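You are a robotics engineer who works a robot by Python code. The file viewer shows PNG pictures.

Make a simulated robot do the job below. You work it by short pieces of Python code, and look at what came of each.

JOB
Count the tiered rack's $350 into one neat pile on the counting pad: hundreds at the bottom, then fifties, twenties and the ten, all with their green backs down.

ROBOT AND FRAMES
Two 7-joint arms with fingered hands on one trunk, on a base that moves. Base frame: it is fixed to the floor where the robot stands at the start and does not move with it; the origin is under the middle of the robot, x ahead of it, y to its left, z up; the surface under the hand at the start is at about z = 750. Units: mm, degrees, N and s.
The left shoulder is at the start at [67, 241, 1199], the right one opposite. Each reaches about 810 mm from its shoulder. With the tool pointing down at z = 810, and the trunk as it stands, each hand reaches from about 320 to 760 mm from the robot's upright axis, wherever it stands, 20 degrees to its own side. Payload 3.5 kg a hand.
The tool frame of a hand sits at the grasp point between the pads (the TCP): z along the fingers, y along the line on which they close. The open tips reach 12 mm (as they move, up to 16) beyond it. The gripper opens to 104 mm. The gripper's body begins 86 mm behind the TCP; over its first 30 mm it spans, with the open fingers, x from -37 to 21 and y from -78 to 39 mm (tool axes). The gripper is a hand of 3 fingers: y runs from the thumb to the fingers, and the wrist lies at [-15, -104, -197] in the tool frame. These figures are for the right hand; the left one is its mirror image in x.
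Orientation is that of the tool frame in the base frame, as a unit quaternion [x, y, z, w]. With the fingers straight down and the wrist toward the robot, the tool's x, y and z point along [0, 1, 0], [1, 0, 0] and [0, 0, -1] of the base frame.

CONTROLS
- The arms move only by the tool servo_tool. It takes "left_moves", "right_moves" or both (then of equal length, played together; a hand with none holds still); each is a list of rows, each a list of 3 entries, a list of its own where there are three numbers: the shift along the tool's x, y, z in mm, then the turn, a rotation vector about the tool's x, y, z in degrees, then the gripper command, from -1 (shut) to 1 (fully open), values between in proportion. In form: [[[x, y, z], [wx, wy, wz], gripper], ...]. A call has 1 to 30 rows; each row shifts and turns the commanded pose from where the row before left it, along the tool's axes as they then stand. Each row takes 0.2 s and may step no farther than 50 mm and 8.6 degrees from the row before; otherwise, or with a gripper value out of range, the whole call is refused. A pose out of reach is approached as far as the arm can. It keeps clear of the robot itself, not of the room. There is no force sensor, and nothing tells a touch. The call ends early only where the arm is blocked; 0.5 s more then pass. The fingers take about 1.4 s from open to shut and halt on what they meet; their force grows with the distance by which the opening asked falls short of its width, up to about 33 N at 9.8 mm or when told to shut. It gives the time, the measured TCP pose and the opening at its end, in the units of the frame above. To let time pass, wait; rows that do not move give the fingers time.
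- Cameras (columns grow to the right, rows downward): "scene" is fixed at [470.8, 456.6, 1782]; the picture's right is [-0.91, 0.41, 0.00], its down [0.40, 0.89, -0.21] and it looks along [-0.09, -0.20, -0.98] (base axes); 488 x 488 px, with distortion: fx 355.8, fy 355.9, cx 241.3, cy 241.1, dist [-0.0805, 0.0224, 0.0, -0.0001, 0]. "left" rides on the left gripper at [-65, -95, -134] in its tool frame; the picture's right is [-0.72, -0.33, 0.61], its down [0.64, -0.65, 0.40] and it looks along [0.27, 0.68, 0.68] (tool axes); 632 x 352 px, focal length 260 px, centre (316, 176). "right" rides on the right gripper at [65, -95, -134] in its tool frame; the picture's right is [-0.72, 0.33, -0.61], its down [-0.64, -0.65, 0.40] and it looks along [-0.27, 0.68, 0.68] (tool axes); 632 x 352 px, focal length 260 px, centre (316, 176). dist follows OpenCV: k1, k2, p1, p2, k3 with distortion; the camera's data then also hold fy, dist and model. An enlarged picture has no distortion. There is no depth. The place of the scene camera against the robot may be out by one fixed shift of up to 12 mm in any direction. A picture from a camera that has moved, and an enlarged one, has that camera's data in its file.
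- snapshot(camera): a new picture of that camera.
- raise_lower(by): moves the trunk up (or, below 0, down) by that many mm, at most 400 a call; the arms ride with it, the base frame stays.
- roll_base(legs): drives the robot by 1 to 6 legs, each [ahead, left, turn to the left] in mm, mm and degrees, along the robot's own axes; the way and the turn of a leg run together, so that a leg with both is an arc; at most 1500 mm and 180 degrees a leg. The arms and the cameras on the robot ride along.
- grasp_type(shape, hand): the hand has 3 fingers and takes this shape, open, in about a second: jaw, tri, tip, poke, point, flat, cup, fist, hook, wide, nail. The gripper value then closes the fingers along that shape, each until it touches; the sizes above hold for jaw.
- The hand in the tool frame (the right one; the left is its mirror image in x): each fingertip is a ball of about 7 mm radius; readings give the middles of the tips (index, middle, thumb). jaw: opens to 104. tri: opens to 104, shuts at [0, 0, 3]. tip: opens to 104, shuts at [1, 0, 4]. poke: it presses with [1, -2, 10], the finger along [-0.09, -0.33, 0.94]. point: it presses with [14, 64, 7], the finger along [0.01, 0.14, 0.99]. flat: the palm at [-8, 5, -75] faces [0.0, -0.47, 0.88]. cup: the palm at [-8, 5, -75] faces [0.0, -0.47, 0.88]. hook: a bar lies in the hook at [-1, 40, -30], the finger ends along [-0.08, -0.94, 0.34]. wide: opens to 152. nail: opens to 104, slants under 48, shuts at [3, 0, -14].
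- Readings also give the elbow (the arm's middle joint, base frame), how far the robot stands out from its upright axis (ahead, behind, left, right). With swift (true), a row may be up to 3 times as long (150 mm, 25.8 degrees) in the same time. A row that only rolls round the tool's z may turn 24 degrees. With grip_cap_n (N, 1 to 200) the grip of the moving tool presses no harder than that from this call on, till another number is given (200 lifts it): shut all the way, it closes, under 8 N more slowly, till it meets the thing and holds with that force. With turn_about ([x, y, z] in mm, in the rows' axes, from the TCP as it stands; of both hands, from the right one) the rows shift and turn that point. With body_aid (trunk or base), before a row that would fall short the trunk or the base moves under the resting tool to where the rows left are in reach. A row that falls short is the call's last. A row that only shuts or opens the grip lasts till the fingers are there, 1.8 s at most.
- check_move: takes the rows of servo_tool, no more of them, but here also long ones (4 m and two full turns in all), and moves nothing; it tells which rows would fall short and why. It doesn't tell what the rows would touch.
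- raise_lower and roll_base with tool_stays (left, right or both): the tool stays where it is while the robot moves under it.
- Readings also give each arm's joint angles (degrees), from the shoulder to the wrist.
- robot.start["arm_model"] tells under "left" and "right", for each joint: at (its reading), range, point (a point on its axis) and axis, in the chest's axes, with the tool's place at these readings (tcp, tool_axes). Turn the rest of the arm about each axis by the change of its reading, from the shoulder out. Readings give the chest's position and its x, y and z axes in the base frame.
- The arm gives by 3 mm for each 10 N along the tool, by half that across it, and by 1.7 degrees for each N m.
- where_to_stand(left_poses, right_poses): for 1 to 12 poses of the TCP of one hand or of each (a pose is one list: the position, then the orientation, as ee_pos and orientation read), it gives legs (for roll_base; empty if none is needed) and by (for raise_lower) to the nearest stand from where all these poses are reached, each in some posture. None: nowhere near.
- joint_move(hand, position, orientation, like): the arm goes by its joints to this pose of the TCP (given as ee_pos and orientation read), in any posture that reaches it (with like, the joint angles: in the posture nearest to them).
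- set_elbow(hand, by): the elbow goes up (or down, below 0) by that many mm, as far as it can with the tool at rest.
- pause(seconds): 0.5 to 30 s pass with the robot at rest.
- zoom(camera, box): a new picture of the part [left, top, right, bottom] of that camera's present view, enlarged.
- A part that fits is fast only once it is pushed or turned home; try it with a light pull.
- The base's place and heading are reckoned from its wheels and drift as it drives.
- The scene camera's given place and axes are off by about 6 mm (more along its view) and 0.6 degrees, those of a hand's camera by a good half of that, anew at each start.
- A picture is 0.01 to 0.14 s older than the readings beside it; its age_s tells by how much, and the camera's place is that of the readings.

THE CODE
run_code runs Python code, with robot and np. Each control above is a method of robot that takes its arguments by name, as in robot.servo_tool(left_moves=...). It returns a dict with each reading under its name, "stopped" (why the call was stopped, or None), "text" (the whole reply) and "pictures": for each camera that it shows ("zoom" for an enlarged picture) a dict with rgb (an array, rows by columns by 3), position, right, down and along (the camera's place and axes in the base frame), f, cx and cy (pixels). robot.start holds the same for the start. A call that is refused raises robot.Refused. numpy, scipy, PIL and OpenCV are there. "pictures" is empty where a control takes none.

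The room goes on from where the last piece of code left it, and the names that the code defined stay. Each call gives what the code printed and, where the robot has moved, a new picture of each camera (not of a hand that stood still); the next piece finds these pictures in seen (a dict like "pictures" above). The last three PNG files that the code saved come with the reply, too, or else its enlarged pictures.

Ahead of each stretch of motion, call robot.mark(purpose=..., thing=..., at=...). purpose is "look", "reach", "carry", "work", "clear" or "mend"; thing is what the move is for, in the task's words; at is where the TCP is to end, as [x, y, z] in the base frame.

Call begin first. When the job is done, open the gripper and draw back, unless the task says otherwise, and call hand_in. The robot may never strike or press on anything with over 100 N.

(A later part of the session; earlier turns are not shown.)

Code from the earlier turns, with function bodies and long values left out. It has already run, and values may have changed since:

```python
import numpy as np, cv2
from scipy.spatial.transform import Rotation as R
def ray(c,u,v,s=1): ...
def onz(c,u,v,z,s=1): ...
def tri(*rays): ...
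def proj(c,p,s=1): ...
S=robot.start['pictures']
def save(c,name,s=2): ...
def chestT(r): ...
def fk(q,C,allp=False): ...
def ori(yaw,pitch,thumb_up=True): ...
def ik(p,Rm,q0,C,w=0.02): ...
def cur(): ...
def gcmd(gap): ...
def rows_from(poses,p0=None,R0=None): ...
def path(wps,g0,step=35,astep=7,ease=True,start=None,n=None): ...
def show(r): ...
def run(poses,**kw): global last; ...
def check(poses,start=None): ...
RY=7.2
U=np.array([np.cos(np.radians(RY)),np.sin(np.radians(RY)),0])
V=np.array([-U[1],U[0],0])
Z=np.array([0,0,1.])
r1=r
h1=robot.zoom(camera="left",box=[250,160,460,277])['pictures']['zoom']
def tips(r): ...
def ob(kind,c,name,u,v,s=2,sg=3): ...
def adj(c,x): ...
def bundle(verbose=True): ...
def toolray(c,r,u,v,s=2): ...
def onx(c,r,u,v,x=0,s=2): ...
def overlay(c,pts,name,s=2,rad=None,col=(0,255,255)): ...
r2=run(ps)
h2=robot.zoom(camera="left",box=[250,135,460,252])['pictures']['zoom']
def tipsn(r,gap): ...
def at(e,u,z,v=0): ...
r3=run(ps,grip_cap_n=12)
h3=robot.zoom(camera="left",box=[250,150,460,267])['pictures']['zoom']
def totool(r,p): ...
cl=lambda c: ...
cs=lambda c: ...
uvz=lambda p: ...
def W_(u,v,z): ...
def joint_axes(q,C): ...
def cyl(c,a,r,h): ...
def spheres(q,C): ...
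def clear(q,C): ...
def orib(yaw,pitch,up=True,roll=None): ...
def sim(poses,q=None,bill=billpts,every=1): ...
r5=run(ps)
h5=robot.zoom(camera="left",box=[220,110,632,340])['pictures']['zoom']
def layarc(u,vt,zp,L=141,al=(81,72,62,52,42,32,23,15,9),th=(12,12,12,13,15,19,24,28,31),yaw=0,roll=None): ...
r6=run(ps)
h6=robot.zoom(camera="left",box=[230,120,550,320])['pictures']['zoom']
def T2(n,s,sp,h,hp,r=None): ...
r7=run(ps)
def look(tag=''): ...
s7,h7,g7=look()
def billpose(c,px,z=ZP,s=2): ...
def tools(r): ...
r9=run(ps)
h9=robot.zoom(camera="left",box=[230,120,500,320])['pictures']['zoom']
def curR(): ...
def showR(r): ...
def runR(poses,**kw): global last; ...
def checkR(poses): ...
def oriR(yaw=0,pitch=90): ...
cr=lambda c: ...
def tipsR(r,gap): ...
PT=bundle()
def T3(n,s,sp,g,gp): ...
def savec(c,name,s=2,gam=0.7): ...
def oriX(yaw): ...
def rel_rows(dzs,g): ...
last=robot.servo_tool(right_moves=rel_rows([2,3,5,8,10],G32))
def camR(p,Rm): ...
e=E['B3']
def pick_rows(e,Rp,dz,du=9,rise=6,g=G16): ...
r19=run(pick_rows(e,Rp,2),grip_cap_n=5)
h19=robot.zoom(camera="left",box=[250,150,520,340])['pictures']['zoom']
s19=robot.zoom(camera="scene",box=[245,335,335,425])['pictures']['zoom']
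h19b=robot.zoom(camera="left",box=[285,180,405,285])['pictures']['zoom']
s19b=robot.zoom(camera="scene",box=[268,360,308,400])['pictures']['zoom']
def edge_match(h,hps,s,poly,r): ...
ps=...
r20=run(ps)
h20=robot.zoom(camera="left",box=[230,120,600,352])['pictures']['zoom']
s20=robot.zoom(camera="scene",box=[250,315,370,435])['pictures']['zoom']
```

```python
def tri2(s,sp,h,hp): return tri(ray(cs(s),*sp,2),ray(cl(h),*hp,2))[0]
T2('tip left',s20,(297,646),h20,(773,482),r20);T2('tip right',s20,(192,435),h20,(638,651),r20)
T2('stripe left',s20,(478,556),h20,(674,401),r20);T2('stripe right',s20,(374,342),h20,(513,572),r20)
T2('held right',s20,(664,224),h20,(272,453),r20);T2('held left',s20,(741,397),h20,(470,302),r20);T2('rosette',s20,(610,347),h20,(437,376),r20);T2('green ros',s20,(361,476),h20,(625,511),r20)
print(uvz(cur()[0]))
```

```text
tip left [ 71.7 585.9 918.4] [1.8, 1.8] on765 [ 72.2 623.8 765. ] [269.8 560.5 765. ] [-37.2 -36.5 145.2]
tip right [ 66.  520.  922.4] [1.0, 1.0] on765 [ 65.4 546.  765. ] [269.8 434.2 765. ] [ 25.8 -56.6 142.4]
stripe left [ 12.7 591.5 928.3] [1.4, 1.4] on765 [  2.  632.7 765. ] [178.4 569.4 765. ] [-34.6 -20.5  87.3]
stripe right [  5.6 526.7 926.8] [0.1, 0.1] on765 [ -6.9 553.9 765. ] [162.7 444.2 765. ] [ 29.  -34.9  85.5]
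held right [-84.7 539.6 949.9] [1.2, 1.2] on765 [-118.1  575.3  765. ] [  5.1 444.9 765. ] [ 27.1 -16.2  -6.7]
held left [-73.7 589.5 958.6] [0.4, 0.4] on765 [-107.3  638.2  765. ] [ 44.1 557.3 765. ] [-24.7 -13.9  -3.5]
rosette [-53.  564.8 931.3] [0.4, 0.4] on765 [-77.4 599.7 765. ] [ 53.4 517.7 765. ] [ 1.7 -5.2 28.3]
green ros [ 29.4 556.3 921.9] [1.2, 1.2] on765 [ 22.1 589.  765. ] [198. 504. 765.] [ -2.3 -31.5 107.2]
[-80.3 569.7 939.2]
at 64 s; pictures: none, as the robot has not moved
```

```python
bill2=[np.array([-37.2,-36.5,145.2]),np.array([25.8,-56.6,142.4]),np.array([27.1,-16.2,-6.7]),np.array([-24.7,-13.9,-3.5]),np.array([-34.6,-20.5,87.3]),np.array([29.,-34.9,85.5])]
TIP=np.array([-3.9,-82.7]);PYAW=-1.4
def laypose(bill,pitch,z,roll=15,root=None):
    tip=(bill[0]+bill[1])/2;root=(bill[4]+bill[5])/2 if root is None else root
    Rm=orib(RY-90,pitch,True,roll);d=Rm.apply(tip-root);yaw=np.degrees(np.arctan2(d@U,-(d@V)))
    Rm=orib(RY-90+PYAW-yaw,pitch,True,roll);t=Rm.apply(tip)
    p=W_(TIP[0]-t@U,TIP[1]-t@V,z);print('yaw corr %.1f'%(PYAW-yaw),'tcp',uvz(p),'tip z %.1f'%(z+t[2]),'corners dz',Rm.apply(bill[0]-bill[1])[2].round(1));return p,Rm
pl,Rl=laypose(bill2,28,822,root=np.array([1.7,-5.2,28.3]))
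C=chestT(last)
ps=path([(W_(-115,490,935),orib(RY-50,25),-1),(W_(-125,370,920),orib(RY-80,25),-1),(W_(-100,190,880),orib(RY-86,26),-1),(W_(-45,90,845),Rl,-1),(pl,Rl,-1)],-1,step=38,astep=8)
sim(ps,bill=bill2);check(ps)
```

```text
yaw corr 0.3 tcp [  1.9  66.1 822. ] tip z 795.5 corners dz -4.1
0 [-84.1 567.8 939.2] [-27.  32.  54. 104.  53. -75. 136.] 0.0 (np.float64(97.2), 'fing', 'rackL') bill 76 [ 63.6 541.2 920.4]
1 [-91.4 560.6 938.9] [-29.  32.  56. 103.  59. -75. 127.] 0.0 (np.float64(104.5), 'fing', 'rackL') bill 68 [ 51.4 514.6 920.2]
2 [-98.3 549.5 938.4] [-30.  33.  57. 101.  64. -76. 118.] 0.0 (np.float64(114.0), 'fing', 'rackL') bill 60 [ 37.2 485.  919.7]
3 [-104.4  535.4  937.7] [-31.  34.  57. 100.  68. -78. 110.] 0.0 (np.float64(124.4), 'fing', 'rackR') bill 62 [ 21.4 453.4 919. ]
4 [-109.5  518.8  936.7] [-32.  34.  56. 100.  72. -79. 103.] 0.0 (np.float64(120.2), 'fing', 'rackR') bill 54 [  4.3 420.9 918.1]
5 [-113.4  500.5  935.7] [-33.  35.  55.  99.  75. -81.  97.] 0.0 (np.float64(112.5), 'fing', 'rackR') bill 62 [-13.7 388.4 917. ]
6 [-116.2  480.2  934.2] [-33.  36.  53. 100.  77. -83.  91.] 0.0 (np.float64(105.8), 'fing', 'rackR') bill 67 [-32.1 355.8 915.6]
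7 [-118.9  452.7  931.4] [-33.  37.  51. 101.  78. -84.  87.] 0.0 (np.float64(101.8), 'fing', 'rackR') bill 59 [-52.1 318.2 912.7]
8 [-121.6  420.   927.2] [-32.  37.  47. 104.  79. -85.  84.] 0.0 (np.float64(102.0), 'fing', 'rackR') bill 68 [-73.3 277.9 908.6]
9 [-124.   385.9  922.4] [-32.  38.  43. 107.  79. -85.  82.] 0.0 (np.float64(98.7), 'fing', 'rackR') bill 76 [-95.  238.6 903.7]
10 [-125.5  352.8  917.2] [-31.  38.  39. 111.  77. -85.  82.] 0.0 (np.float64(106.2), 'fing', 'rackR') bill 75 [-107.5  203.9  898.2]
11 [-124.   317.9  910.6] [-30.  36.  34. 115.  73. -83.  86.] 0.0 (np.float64(99.0), 'fing', 'dbase') bill 74 [-109.   168.7  891.2]
12 [-119.8  281.6  903. ] [-28.  35.  28. 119.  69. -82.  90.] 0.0 (np.float64(81.3), 'fing', 'dbase') bill 74 [-107.9  132.2  883. ]
13 [-113.4  245.3  894.5] [-24.  33.  21. 121.  64. -82.  94.] 0.0 (np.float64(67.9), 'fing', 'dbase') bill 76 [-104.6   95.7  874.1]
14 [-105.5  210.4  885.6] [-20.  31.  14. 121.  58. -82.  97.] 0.0 (np.float64(55.6), 'fing', 'dbase') bill 88 [-99.7  60.7 864.6]
15 [-96.1 177.4 876.5] [-16.  29.   8. 121.  53. -82. 100.] 0.0 (np.float64(42.1), 'fing', 'dbase') bill 80 [-93.4  27.8 854.6]
16 [-82.6 143.3 866.7] [-10.  26.   1. 118.  48. -83. 102.] 0.0 (np.float64(29.3), 'fing', 'dbase') bill 86 [-82.8  -6.2 843.2]
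17 [-64.7 111.7 855.9] [ -4.  23.  -5. 114.  43. -83. 103.] 0.0 (np.float64(27.8), 'fing', 'dbase') bill 104 [-67.9 -37.4 830.8]
18 [-43.   88.4 843.9] [  2.  20.  -9. 108.  40. -83. 103.] 0.0 (np.float64(25.6), 'back', 'dbase') bill 116 [-48.8 -60.4 817.4]
19 [-14.5  72.1 829.8] [  7.  18. -12.  99.  38. -80. 101.] 0.0 (np.float64(27.6), 'back', 'dbase') bill 116 [-20.4 -76.7 803.3]
20 [  1.9  66.1 822. ] [ 11.  16. -12.  94.  38. -79. 100.] 0.0 (np.float64(20.8), 'wrist', 'panel') bill 102 [ -3.9 -82.7 795.5]
21 every row is in reach
left fingertips at the last pose, as now bent (base frame): [[445.0, 139.0, 816.0], [428.0, 138.0, 814.0], [437.0, 134.0, 822.0]]
at 67 s; pictures: scene
```

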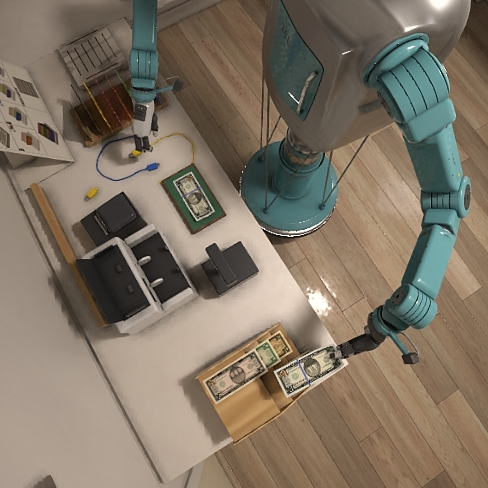

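```python
ps=path([(W_(-115,490,935),orib(RY-50,25),-1),(W_(-120,370,925),orib(RY-80,25),-1),(W_(-95,190,915),orib(RY-86,26),-1),(W_(-25,75,900),Rl,-1)],-1,step=38,astep=8)
sim(ps,bill=bill2,every=4)
r21=run(ps)
def look():
    s=robot.zoom(camera="scene",box=[150,145,250,245])['pictures']['zoom']
    h=robot.zoom(camera="left",box=[250,130,570,352])['pictures']['zoom']
    g=robot.zoom(camera="right",box=[60,0,300,180])['pictures']['zoom']
    save(s,'a.png');save(h,'b.png');savec(g,'c.png');return s,h,g
s21,h21,g21=look()
```

```text
0 [-84.6 567.7 939.2] [-27.  32.  54. 104.  53. -75. 136.] 0.0 (np.float64(97.5), 'fing', 'rackL') bill 76 [ 63.1 540.6 920.4]
4 [-110.5  515.5  936.5] [-32.  35.  56. 100.  72. -80. 102.] 0.0 (np.float64(118.8), 'fing', 'rackR') bill 54 [  0.8 414.8 917.8]
8 [-119.5  408.2  928. ] [-32.  38.  46. 105.  79. -85.  83.] 0.0 (np.float64(98.5), 'fing', 'rackR') bill 72 [-77.8 264.  909.3]
12 [-110.7  260.3  919.4] [-25.  36.  25. 122.  68. -84.  96.] 0.0 (np.float64(84.0), 'fing', 'dbase') bill 89 [-100.5  110.7  899.1]
16 [-60.8 121.2 907.2] [ -2.  28.  -4. 121.  48. -89. 110.] 0.0 (np.float64(58.2), 'back', 'panel') bill 106 [-62.6 -28.  882.9]
18 [-25.  75. 900.] [  9.  23. -12. 113.  43. -90. 111.] 0.0 (np.float64(38.5), 'back', 'panel') bill 125 [-30.8 -73.8 873.5]
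t 73.0 stopped None pos [408.8 145.6 895.3] pitch 28.2 yaw -83.0 xz -13.2 gap 0.0
 q [9.3, 26.0, -15.0, 112.9, 44.6, -87.2, 113.3] elbow [99.4, 364.9, 1007.8] tips [[-6.1, 4.0, 4.7], [10.9, 2.4, 3.8], [0.9, -6.3, 3.7]] chest [26.8, 0.2, 1281.5]
at 73 s; pictures: scene, left, a.png, b.png, c.png
```

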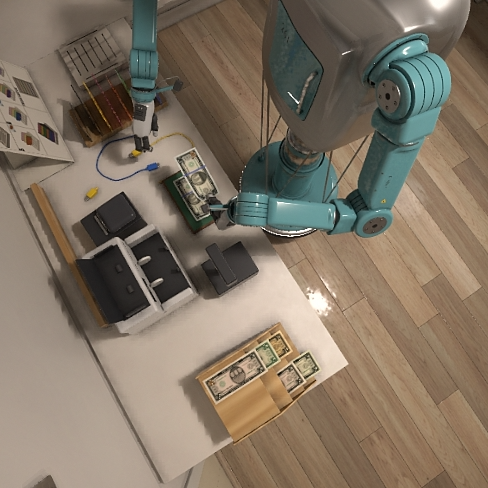

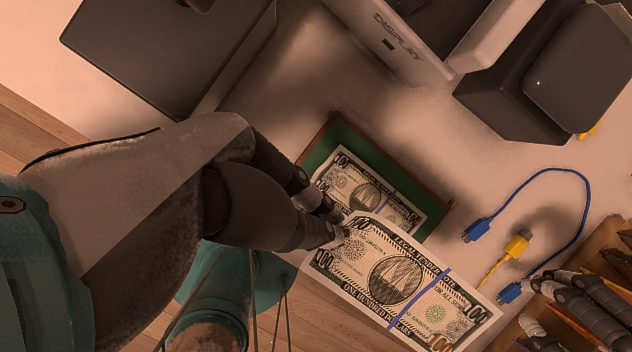

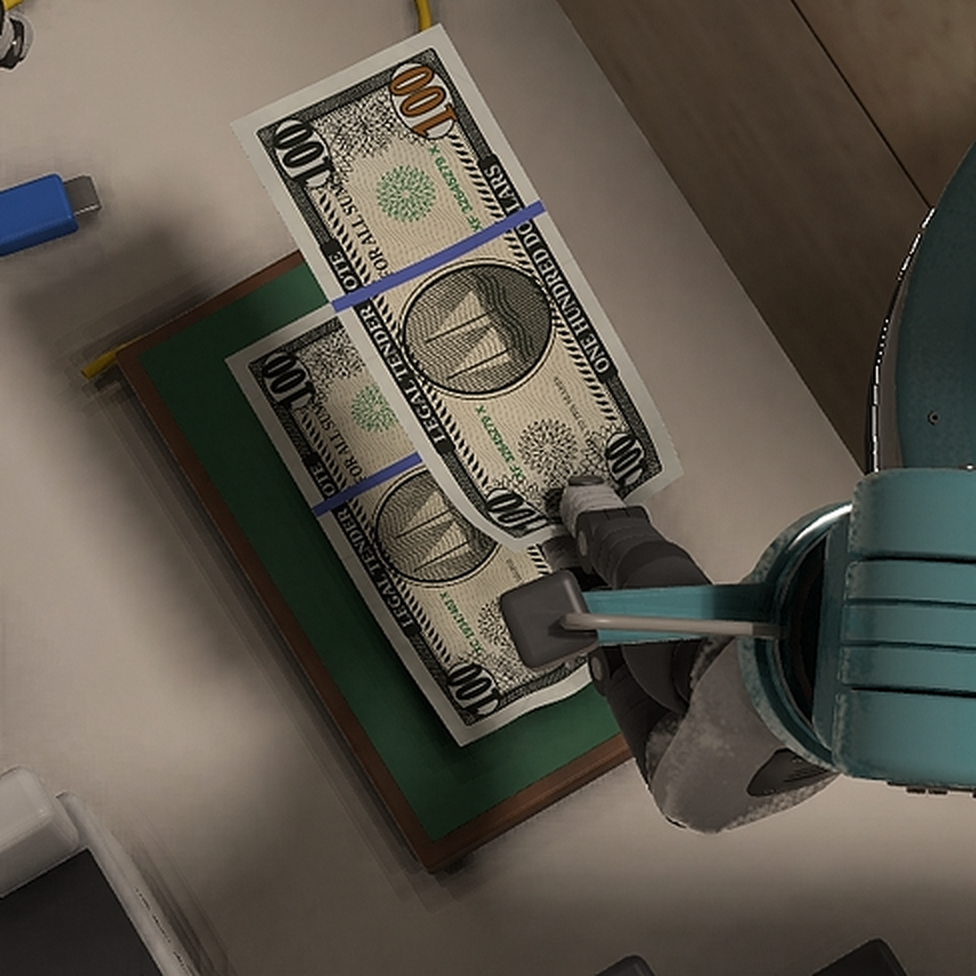

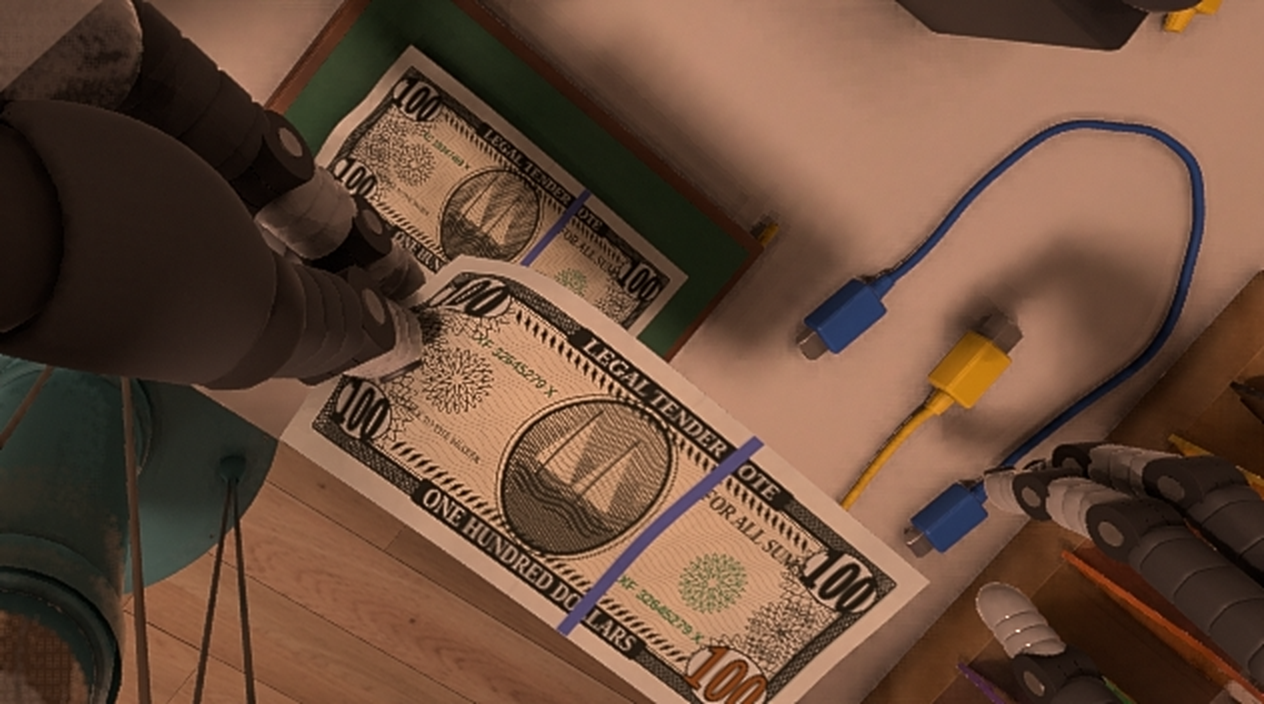

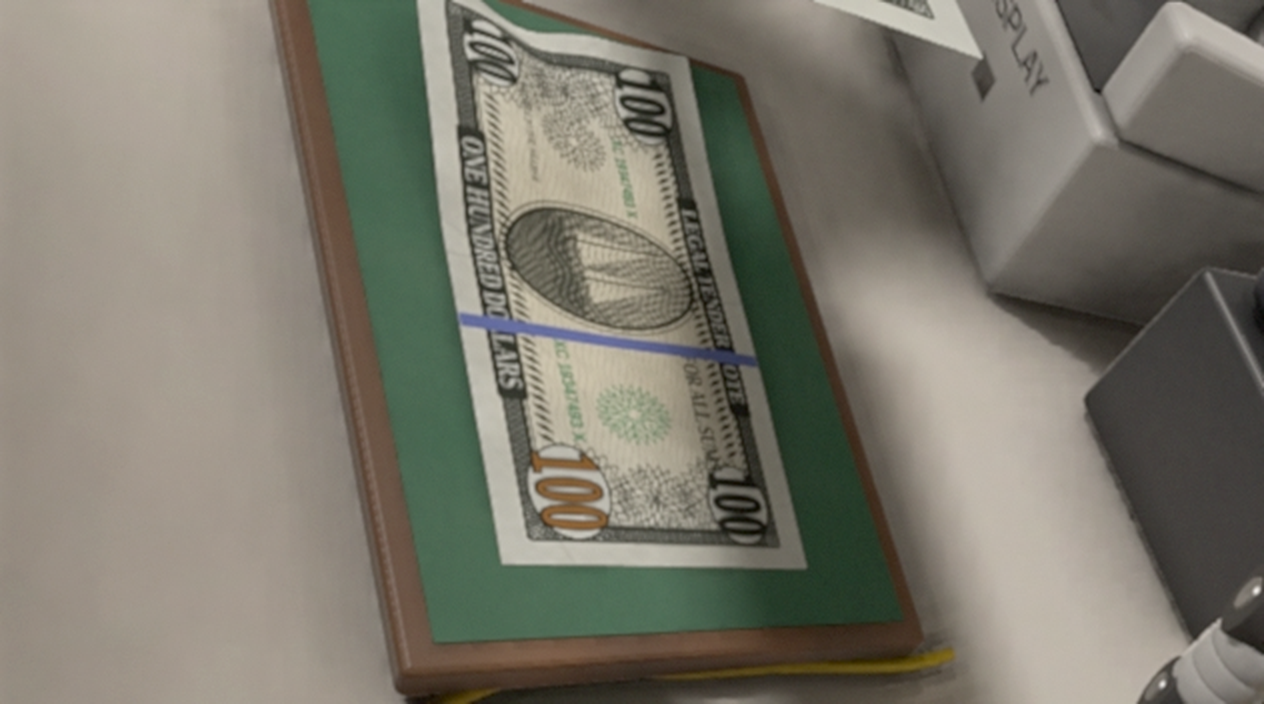

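```python
def camT(c):
    T=np.eye(4);T[:3,:3]=R.from_matrix(np.c_[c['right'],c['down'],c['along']]).as_matrix();T[:3,3]=c['position'];return T
def poseT(p,q):
    T=np.eye(4);T[:3,:3]=R.from_quat(q).as_matrix();T[:3,3]=p;return T
XL=np.linalg.inv(poseT(robot.start['left_ee_pos'],robot.start['left_orientation']))@camT(S['left'])
XR=np.linalg.inv(poseT(robot.start['right_ee_pos'],robot.start['right_orientation']))@camT(S['right'])
print(XL[:3,3],XR[:3,3])
def toolof(c,X=XL):
    T=camT(c)@np.linalg.inv(X);return {'left_ee_pos':T[:3,3],'left_orientation':R.from_matrix(T[:3,:3]).as_quat()}
def cur():
    t=toolof(robot.snapshot(camera='left')['pictures']['left']);return t['left_ee_pos'],R.from_quat(t['left_orientation'])
def curR():
    t=toolof(robot.snapshot(camera='right')['pictures']['right'],XR);return t['left_ee_pos'],R.from_quat(t['left_orientation'])
def show(r):
    M=R.from_quat(r['left_orientation']).as_matrix()
    print('t',r['time'],'stopped',r['stopped'],'uvz',uvz(np.array(r['left_ee_pos'])),'pitch %.1f yaw %.1f xz %.1f'%(np.degrees(np.arcsin(-M[2,2])),np.degrees(np.arctan2(M[1,2],M[0,2]))-RY,np.degrees(np.arcsin(M[2,0]))),'gap',r['left_finger_gap'],'q',r['left_joint angles'],'tips',r['left_fingertips'])
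print(uvz(cur()[0]),uvz(toolof(h21)['left_ee_pos']),uvz(np.array(r21['left_ee_pos'])))
def T2(n,s,sp,h,hp,r=None):
    p,e=tri(ray(cs(s),*sp,2),ray(cl(h),*hp,2));t=totool(toolof(h),p);print(n,uvz(p),e,'tool',t);return t
a=T2('tip back',s21,(230,124),h21,(930,581));T3('tip back',s21,(230,124),g21,(981,59))
T2('stripe back',s21,(333,306),h21,(759,441));T2('stripe front',s21,(545,206),h21,(561,631));T2('held front',s21,(683,473),h21,(281,438));T2('rosette',s21,(549,447),h21,(458,380))
T2('b1 tip back',s21,(224,360),h21,(688,277));T2('b1 held back',s21,(461,746),h21,(412,45))
```

```text
[ -65.1  -94.  -136.1] [  65.6  -94.3 -133.8]
[-26.1  71.8 896.9] [-26.1  71.8 896.9] [-27.5  73.9 895.3]
tip back [ -0.8 -79.9 907.8] [0.7, 0.7] tool [-45.9 -71.9 128.5]
tip back [ -0.7 -80.  907.1] [0.6, 0.6]
stripe back [  1.1 -20.7 901.4] [0.8, 0.8] tool [-38.8 -38.8  79.3]
stripe front [-64.1 -16.4 898.7] [0.5, 0.5] tool [ 25.3 -51.7  76.9]
held front [-54.2  76.6 911.4] [0.7, 0.7] tool [ 24.4 -17.5 -11.1]
rosette [-29.6  43.2 891.6] [0.6, 0.6] tool [ 1.  -9.5 27.7]
b1 tip back [ 28.8 -84.7 765.1] [0.9, 0.9] tool [-42.1  55.1 200.2]
b1 held back [ 30.1  68.5 773.9] [0.2, 0.2] tool [-26.2 117.9  61.1]
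at 73 s; pictures: none, as the robot has not moved
```

```python
Xs=[np.linalg.inv(poseT(r['left_ee_pos'],r['left_orientation']))@camT(h) for r,h in [(r1,h1),(r2,h2),(r3,h3),(r5,h5),(r6,h6),(r7,h7),(r9,h9),(r19,h19)]]
print(np.array([x[:3,3] for x in Xs]))
XL[:3,3]=[-65,-95,-134];XL[:3,:3]=R.from_matrix(np.array([x[:3,:3] for x in Xs])).mean().as_matrix()
XR[:3,3]=[65,-95,-134]
sb=T2('stripe back',s21,(333,306),h21,(759,441));sf=T2('stripe front',s21,(545,206),h21,(561,631));tb=T2('tip back',s21,(230,124),h21,(930,581));ro=T2('rosette',s21,(549,447),h21,(458,380))
bill2=[tb,tb+sf-sb,ro,ro,sb,sf]
pl,Rl=laypose(bill2,45,800)
print(uvz(cur()[0]))
ps=path([(pl+Z*35-U*5,orib(RY-90,40),-1),(pl,Rl,-1)],-1,step=30)
sim(ps,bill=bill2)
r22=run(ps)
s22,h22,g22=look()
```

```text
[[ -64.8  -94.9 -133. ]
 [ -65.4  -93.9 -134. ]
 [ -64.3  -93.7 -134.1]
 [ -66.1  -94.9 -133.4]
 [ -66.1  -96.2 -134.8]
 [ -65.7  -95.2 -134.6]
 [ -66.4  -95.1 -134.6]
 [ -65.7  -95.6 -134.8]]
stripe back [  1.1 -20.7 901.4] [0.8, 0.8] tool [-39.3 -39.8  81.5]
stripe front [-64.1 -16.4 898.7] [0.5, 0.5] tool [ 24.8 -52.6  79.2]
tip back [ -0.8 -79.9 907.8] [0.7, 0.7] tool [-46.4 -72.9 130.6]
rosette [-29.6  43.2 891.6] [0.6, 0.6] tool [  0.6 -10.4  30. ]
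yaw corr 0.2 tcp [  2.2  65.6 800. ] tip z 765.2 corners dz 1.4
[-26.2  74.2 897.2]
0 [-20.3  71.7 885.7] [ 11.  25. -17. 110.  42. -87. 113.] 0.0 (np.float64(38.5), 'back', 'panel') bill 124 [-27.4 -80.6 889.1]
1 [-10.4  67.7 862.1] [ 14.  23. -21. 106.  37. -87. 114.] 0.0 (np.float64(39.3), 'back', 'panel') bill 116 [-17.3 -84.3 853.6]
2 [ -3.4  65.7 837.9] [ 16.  22. -24. 101.  32. -86. 114.] 0.0 (np.float64(42.7), 'back', 'panel') bill 110 [-10.1 -85.2 817.6]
3 [  0.9  65.3 812.9] [ 17.  20. -27.  96.  27. -85. 114.] 0.0 (np.float64(42.8), 'back', 'dbase') bill 105 [ -5.4 -84.  782.8]
4 [  2.2  65.6 800. ] [ 17.  19. -28.  94.  25. -84. 114.] 0.0 (np.float64(40.4), 'back', 'dbase') bill 103 [ -3.9 -82.7 765.2]
t 74.5 stopped None uvz [  4.3  64.2 799.8] pitch 44.7 yaw -90.1 xz -10.4 gap 0.0 q [17.5, 19.1, -27.8, 93.5, 25.4, -83.7, 113.6] tips [[-6.1, 4.0, 4.7], [10.9, 2.4, 3.8], [0.9, -6.3, 3.7]]
at 75 s; pictures: scene, left, a.png, b.png, c.png
```

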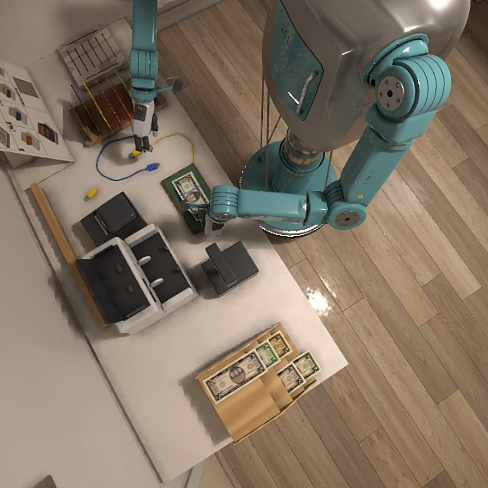

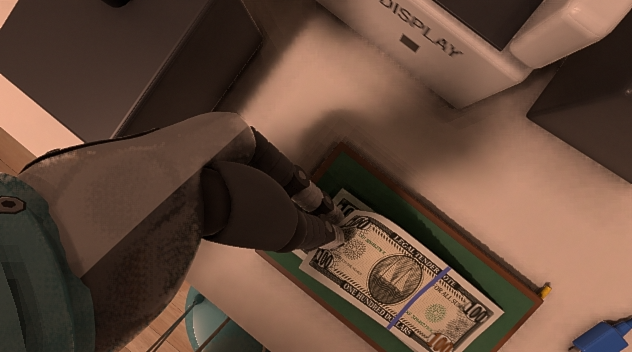

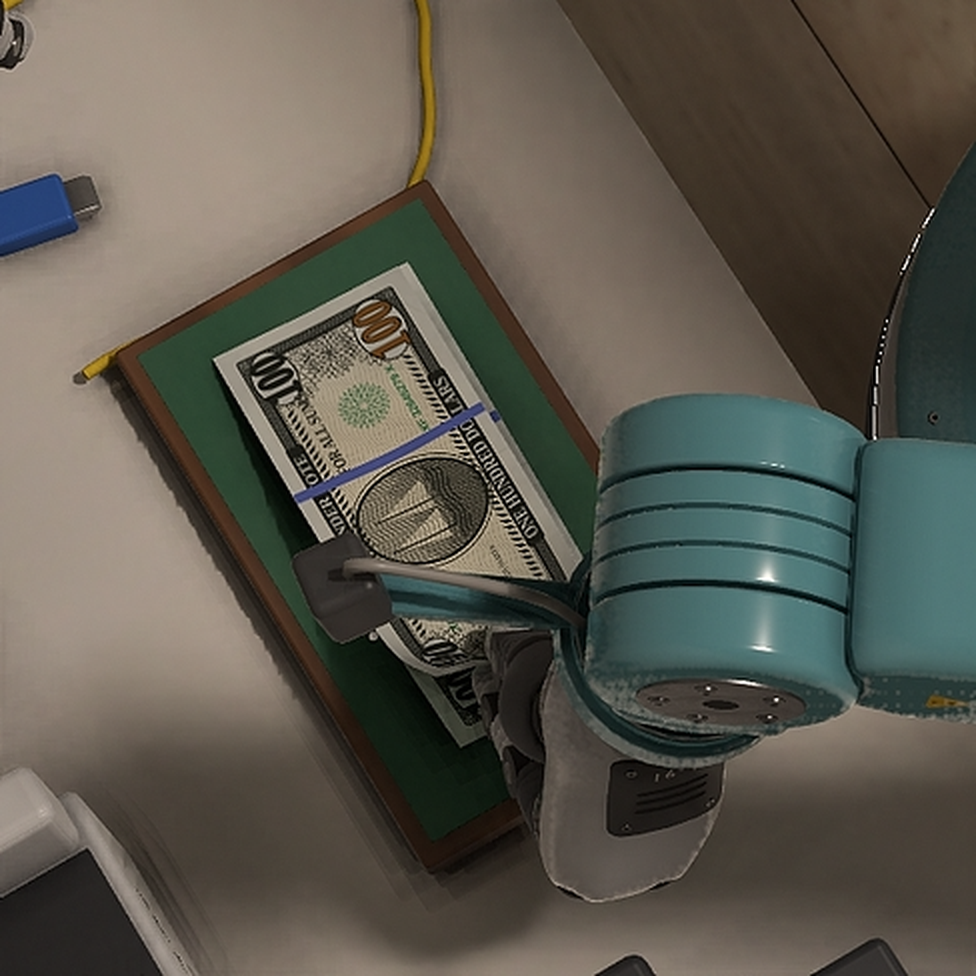

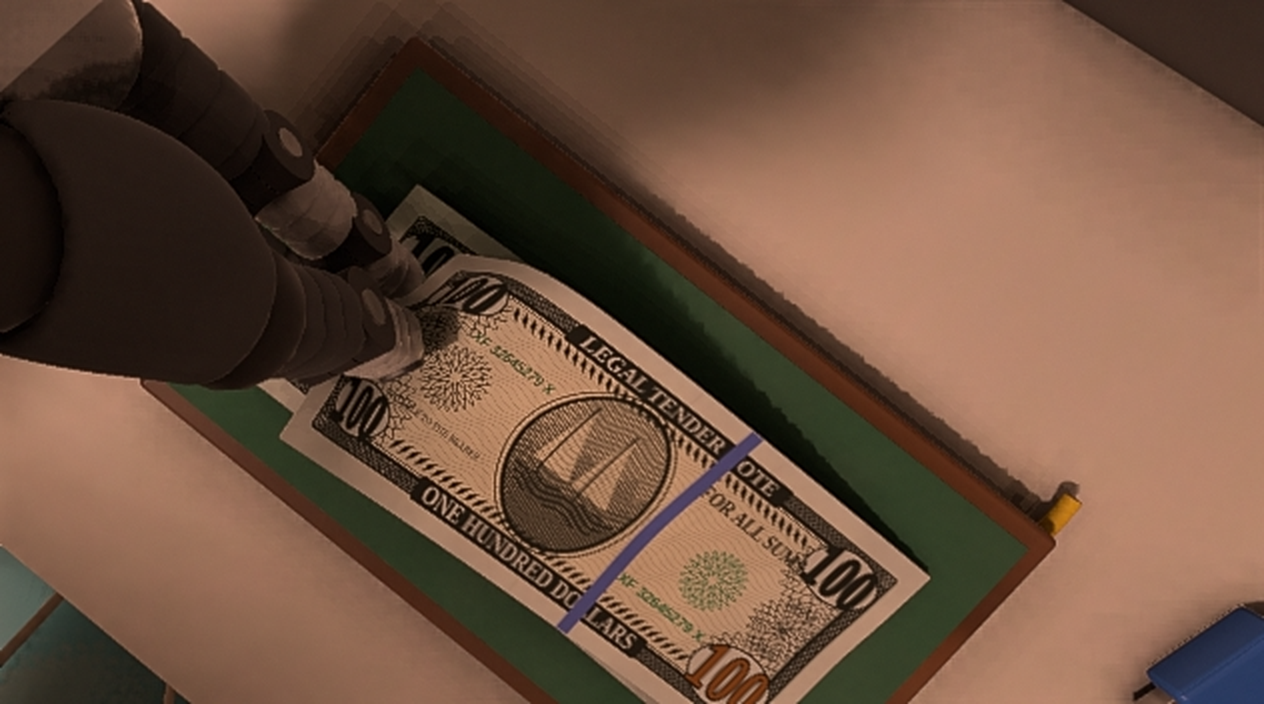

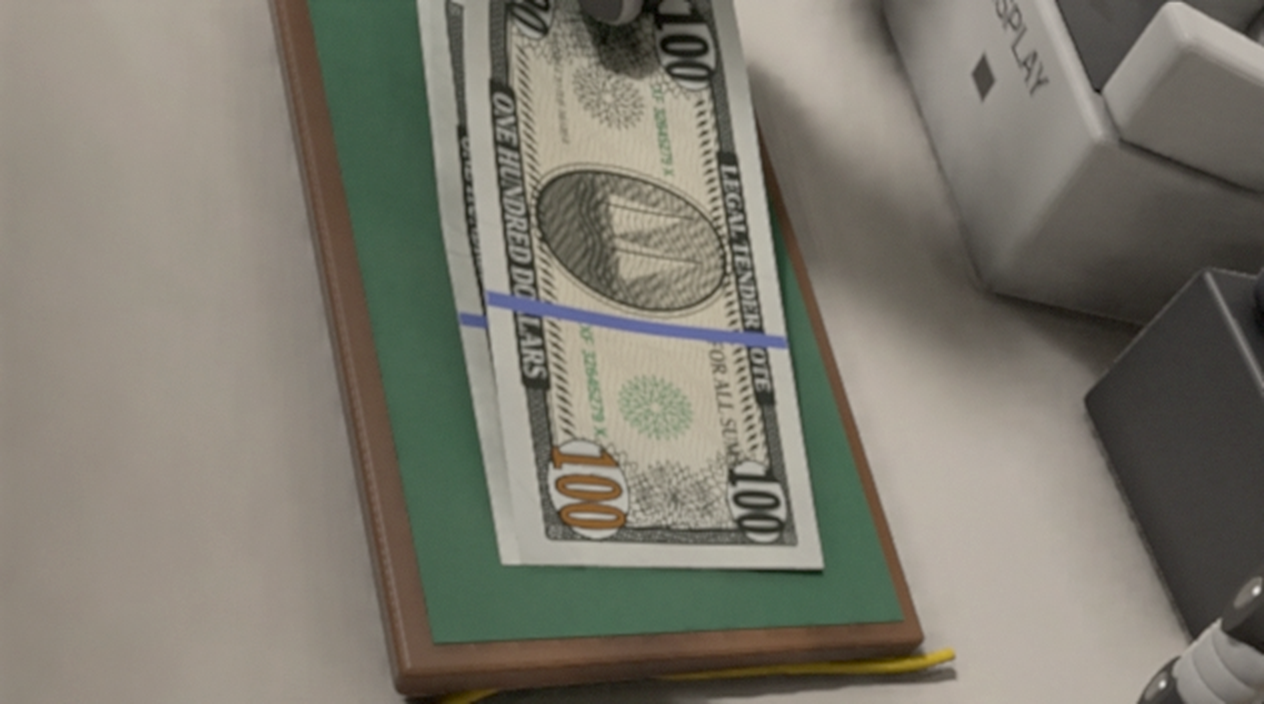

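```python
def fb(g): return np.array([2.5,3.3+(g/2+3.7)*min(1,g/8.),4.])
def about(F,yaw,pitch,g,roll=15):
    Rm=orib(yaw,pitch,True,roll);return (F-Rm.apply(fb(g)),Rm,gcmd(g) if g>0 else -1)
p0,R0=cur();print(uvz(p0))
Yl=RY-90+0.2
low=(p0-U*2.3+V*1.8,orib(Yl,45),-1);low[0][2]=788
F0=low[0]+low[1].apply(fb(0));print(uvz(F0))
ps=[((p0+low[0])/2,low[1],-1),low,about(F0,Yl,46,8),about(F0+V*0.5,Yl,52,16),about(F0+V*2,Yl,59,24),about(F0+V*4.5,Yl,66,28),about(F0+V*7,Yl,71,28)]
sim(ps,bill=[]);check(ps+[about(F0+V*22,Yl,72,28)])
```

```text
[  3.8  66.4 800.9]
[ -0.1  68.1 782.5]
0 [  2.6  67.3 794.5] [ 17.  19. -28.  93.  25. -83. 113.] 0.0 (np.float64(37.6), 'back', 'dbase') bill 0 
1 [  1.5  68.2 788. ] [ 17.  19. -28.  92.  25. -82. 113.] 0.0 (np.float64(36.0), 'back', 'dbase') bill 0 
2 [ -0.5  62.8 793.2] [ 17.  18. -29.  93.  23. -83. 114.] 0.0 (np.float64(42.8), 'back', 'dbase') bill 0 
3 [ -1.5  59.1 794.9] [ 19.  17. -32.  93.  18. -89. 117.] 0.0 (np.float64(53.1), 'back', 'dbase') bill 0 
4 [ -2.5  55.9 795.7] [ 22.  14. -36.  91.  12. -94. 120.] 0.0 (np.float64(65.2), 'back', 'dbase') bill 0 
5 [ -3.   55.1 794.6] [ 25.  12. -40.  88.   7. -99. 122.] 0.0 (np.float64(71.3), 'cam', 'counter') bill 0 
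6 [ -3.   56.6 793.1] [  27.   10.  -43.   86.    4. -102.  122.] 0.0 (np.float64(72.3), 'cam', 'counter') bill 0 
8 every row is in reach
left fingertips at the last pose, as now bent (base frame): [[439.0, 147.0, 787.0], [422.0, 147.0, 787.0], [431.0, 139.0, 791.0]]
at 75 s; pictures: scene
```

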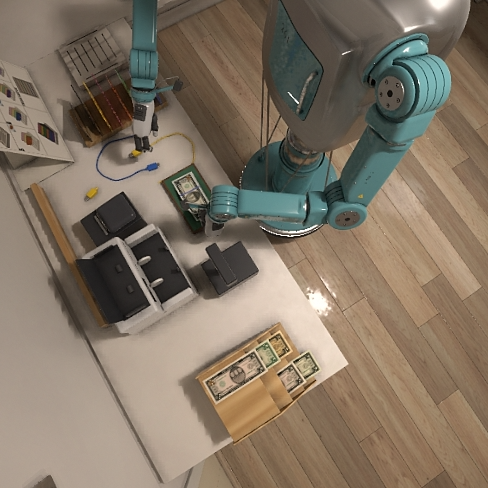

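```python
low[0][2]=791.5
ps=[((p0+low[0])/2,low[1],-1),low]
run(ps)
robot.mark(purpose="clear",thing="second hundred on the pile",at=[float(x) for x in about(F0+V*22,Yl,72,28)[0]])
p1,R1=cur()
ps=[(p1,R1,gcmd(5)),about(F0+V*1.5,Yl,48,11),about(F0+V*1,Yl,54,18),about(F0+V*2.5,Yl,60,24),about(F0+V*4.5,Yl,66,28),about(F0+V*7,Yl,71,28)]
last=robot.servo_tool(left_moves=rows_from(ps,p1,R1));show(last)
s23,h23,g23=look()
```

```text
t 75.4 stopped None uvz [  1.6  66.7 790.3] pitch 44.9 yaw -89.6 xz -10.5 gap 0.0 q [16.6, 19.1, -27.9, 92.7, 24.7, -82.1, 113.5] tips [[-6.1, 4.0, 4.7], [10.9, 2.4, 3.8], [0.9, -6.3, 3.7]]
t 77.9 stopped None uvz [ -3.1  56.9 794.1] pitch 71.1 yaw -90.0 xz -4.7 gap 26.6 q [26.8, 10.6, -43.6, 86.1, 4.5, -102.3, 122.9] tips [[-5.5, 20.9, 3.9], [11.8, 21.5, 3.5], [1.2, -20.5, 3.1]]
at 78 s; pictures: scene, left, a.png, b.png, c.png
```

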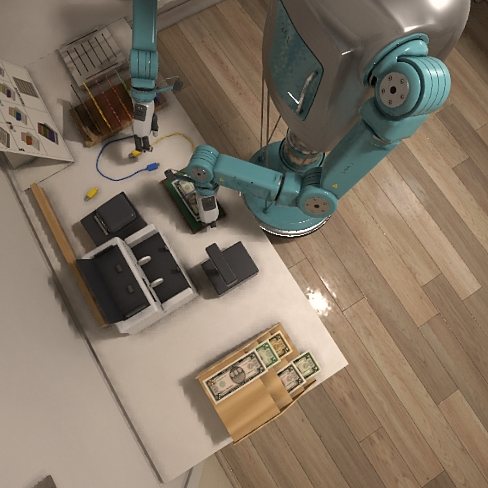

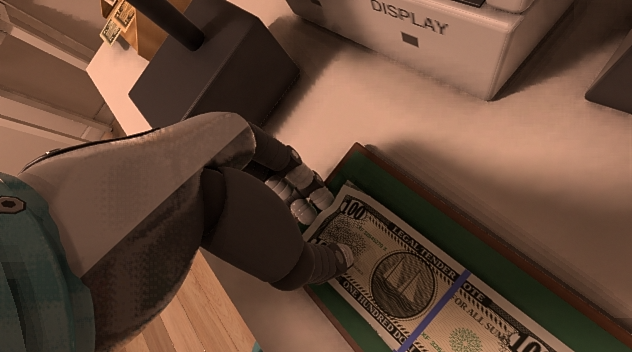

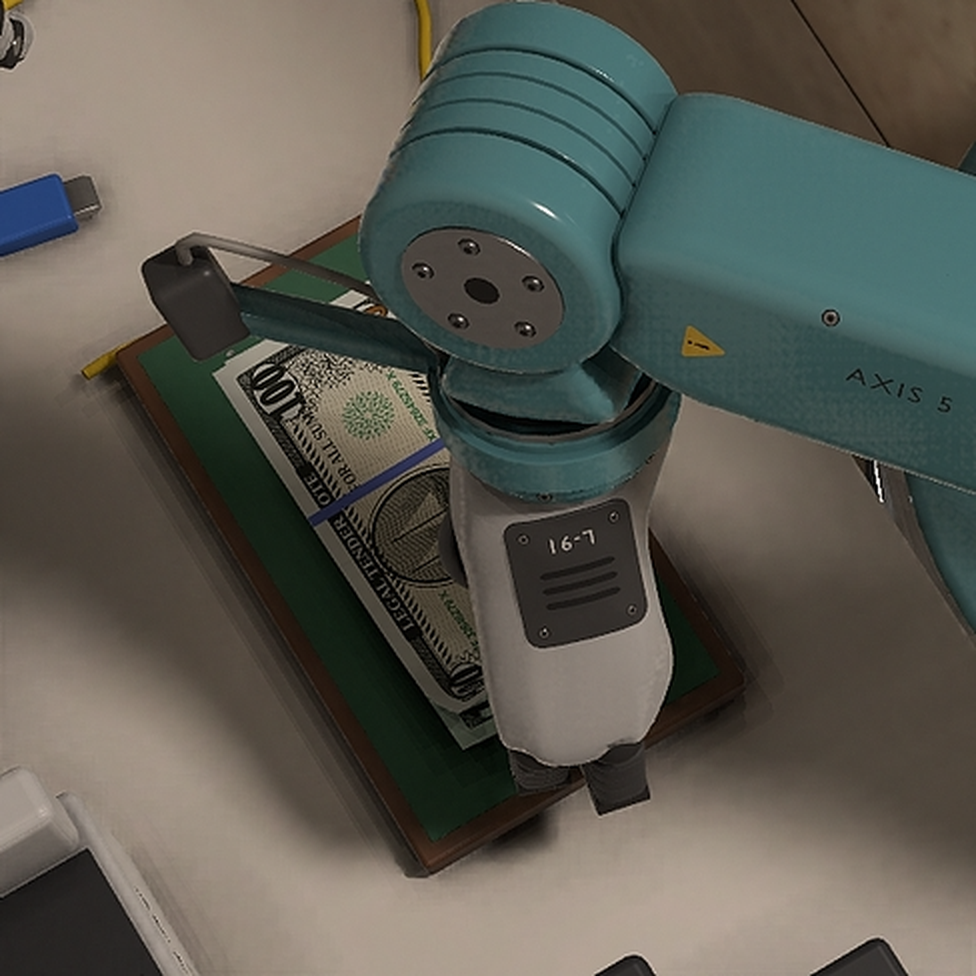

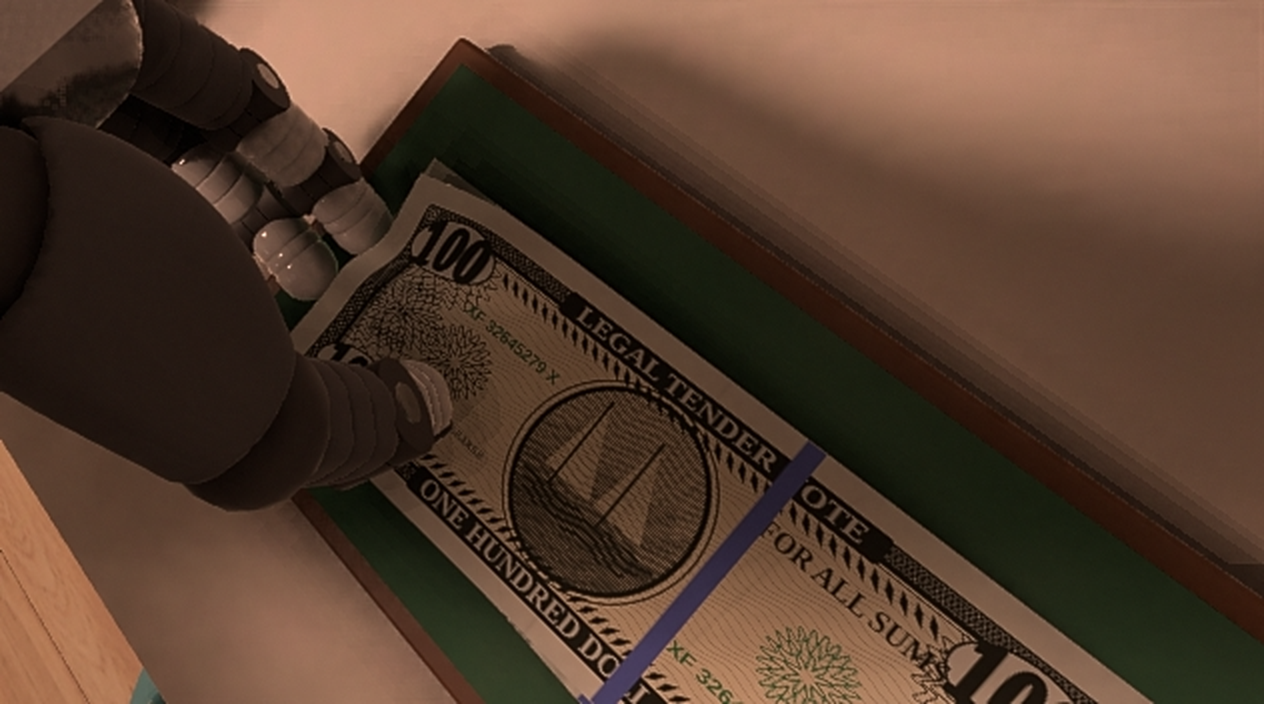

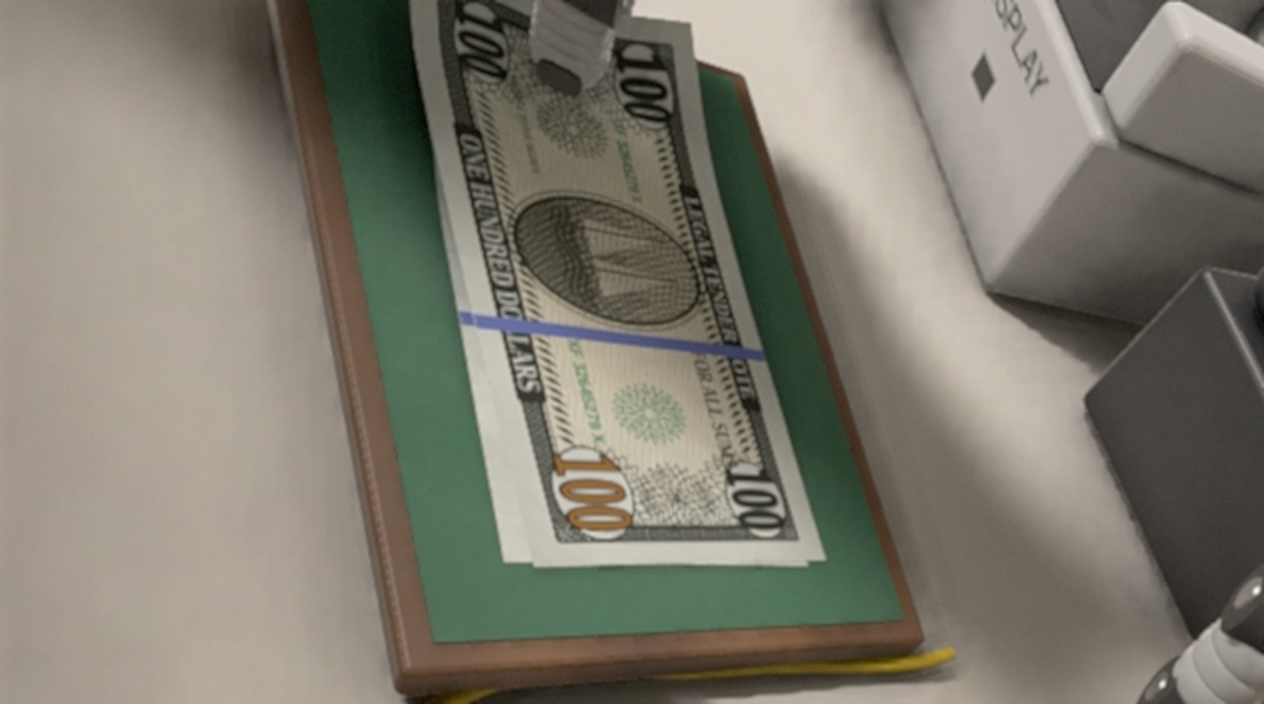

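```python
G28=gcmd(28)
ps=[about(F0+V*14+Z*0.5,Yl,72,28),about(F0+V*22+Z*3,Yl,72,28),about(F0+V*28+Z*18-U*4,Yl+2,69,28),about(F0+V*38+Z*45-U*25,Yl+7,64,26),about(F0+V*55+Z*70-U*55,Yl+13,59,24),about(F0+V*70+Z*80-U*75,Yl+17,56,22)]
sim(ps,bill=[])
r24=run(ps)
s24,h24,g24=look()
```

```text
0 [ -3.   63.4 793.2] [  27.   11.  -44.   86.    4. -102.  123.] 0.0 (np.float64(71.2), 'cam', 'counter') bill 0 
1 [ -3.   71.4 795.7] [  26.   12.  -43.   87.    5. -103.  122.] 0.0 (np.float64(68.9), 'fing', 'dbase') bill 0 
2 [ -6.4  77.9 811.7] [  25.   14.  -40.   93.    7. -105.  123.] 0.0 (np.float64(63.4), 'back', 'panel') bill 0 
3 [-25.8  89.7 839.8] [  20.   17.  -35.  105.   10. -109.  126.] 0.0 (np.float64(54.0), 'back', 'panel') bill 0 
4 [-54.2 108.7 865.7] [  13.   20.  -28.  117.   12. -112.  131.] 0.0 (np.float64(55.2), 'fing', 'dbase') bill 0 
5 [-73.4 125.3 875.9] [   7.   22.  -24.  124.   14. -112.  133.] 0.0 (np.float64(56.9), 'fing', 'dbase') bill 0 
t 79.6 stopped None uvz [-74.  123.7 875.9] pitch 55.8 yaw -72.9 xz -8.4 gap 23.0 q [6.4, 22.1, -24.0, 124.5, 14.0, -112.0, 133.8] tips [[-5.6, 18.8, 4.2], [11.1, 18.5, 3.7], [0.1, -18.0, 1.8]]
at 80 s; pictures: scene, left, a.png, b.png, c.png
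```

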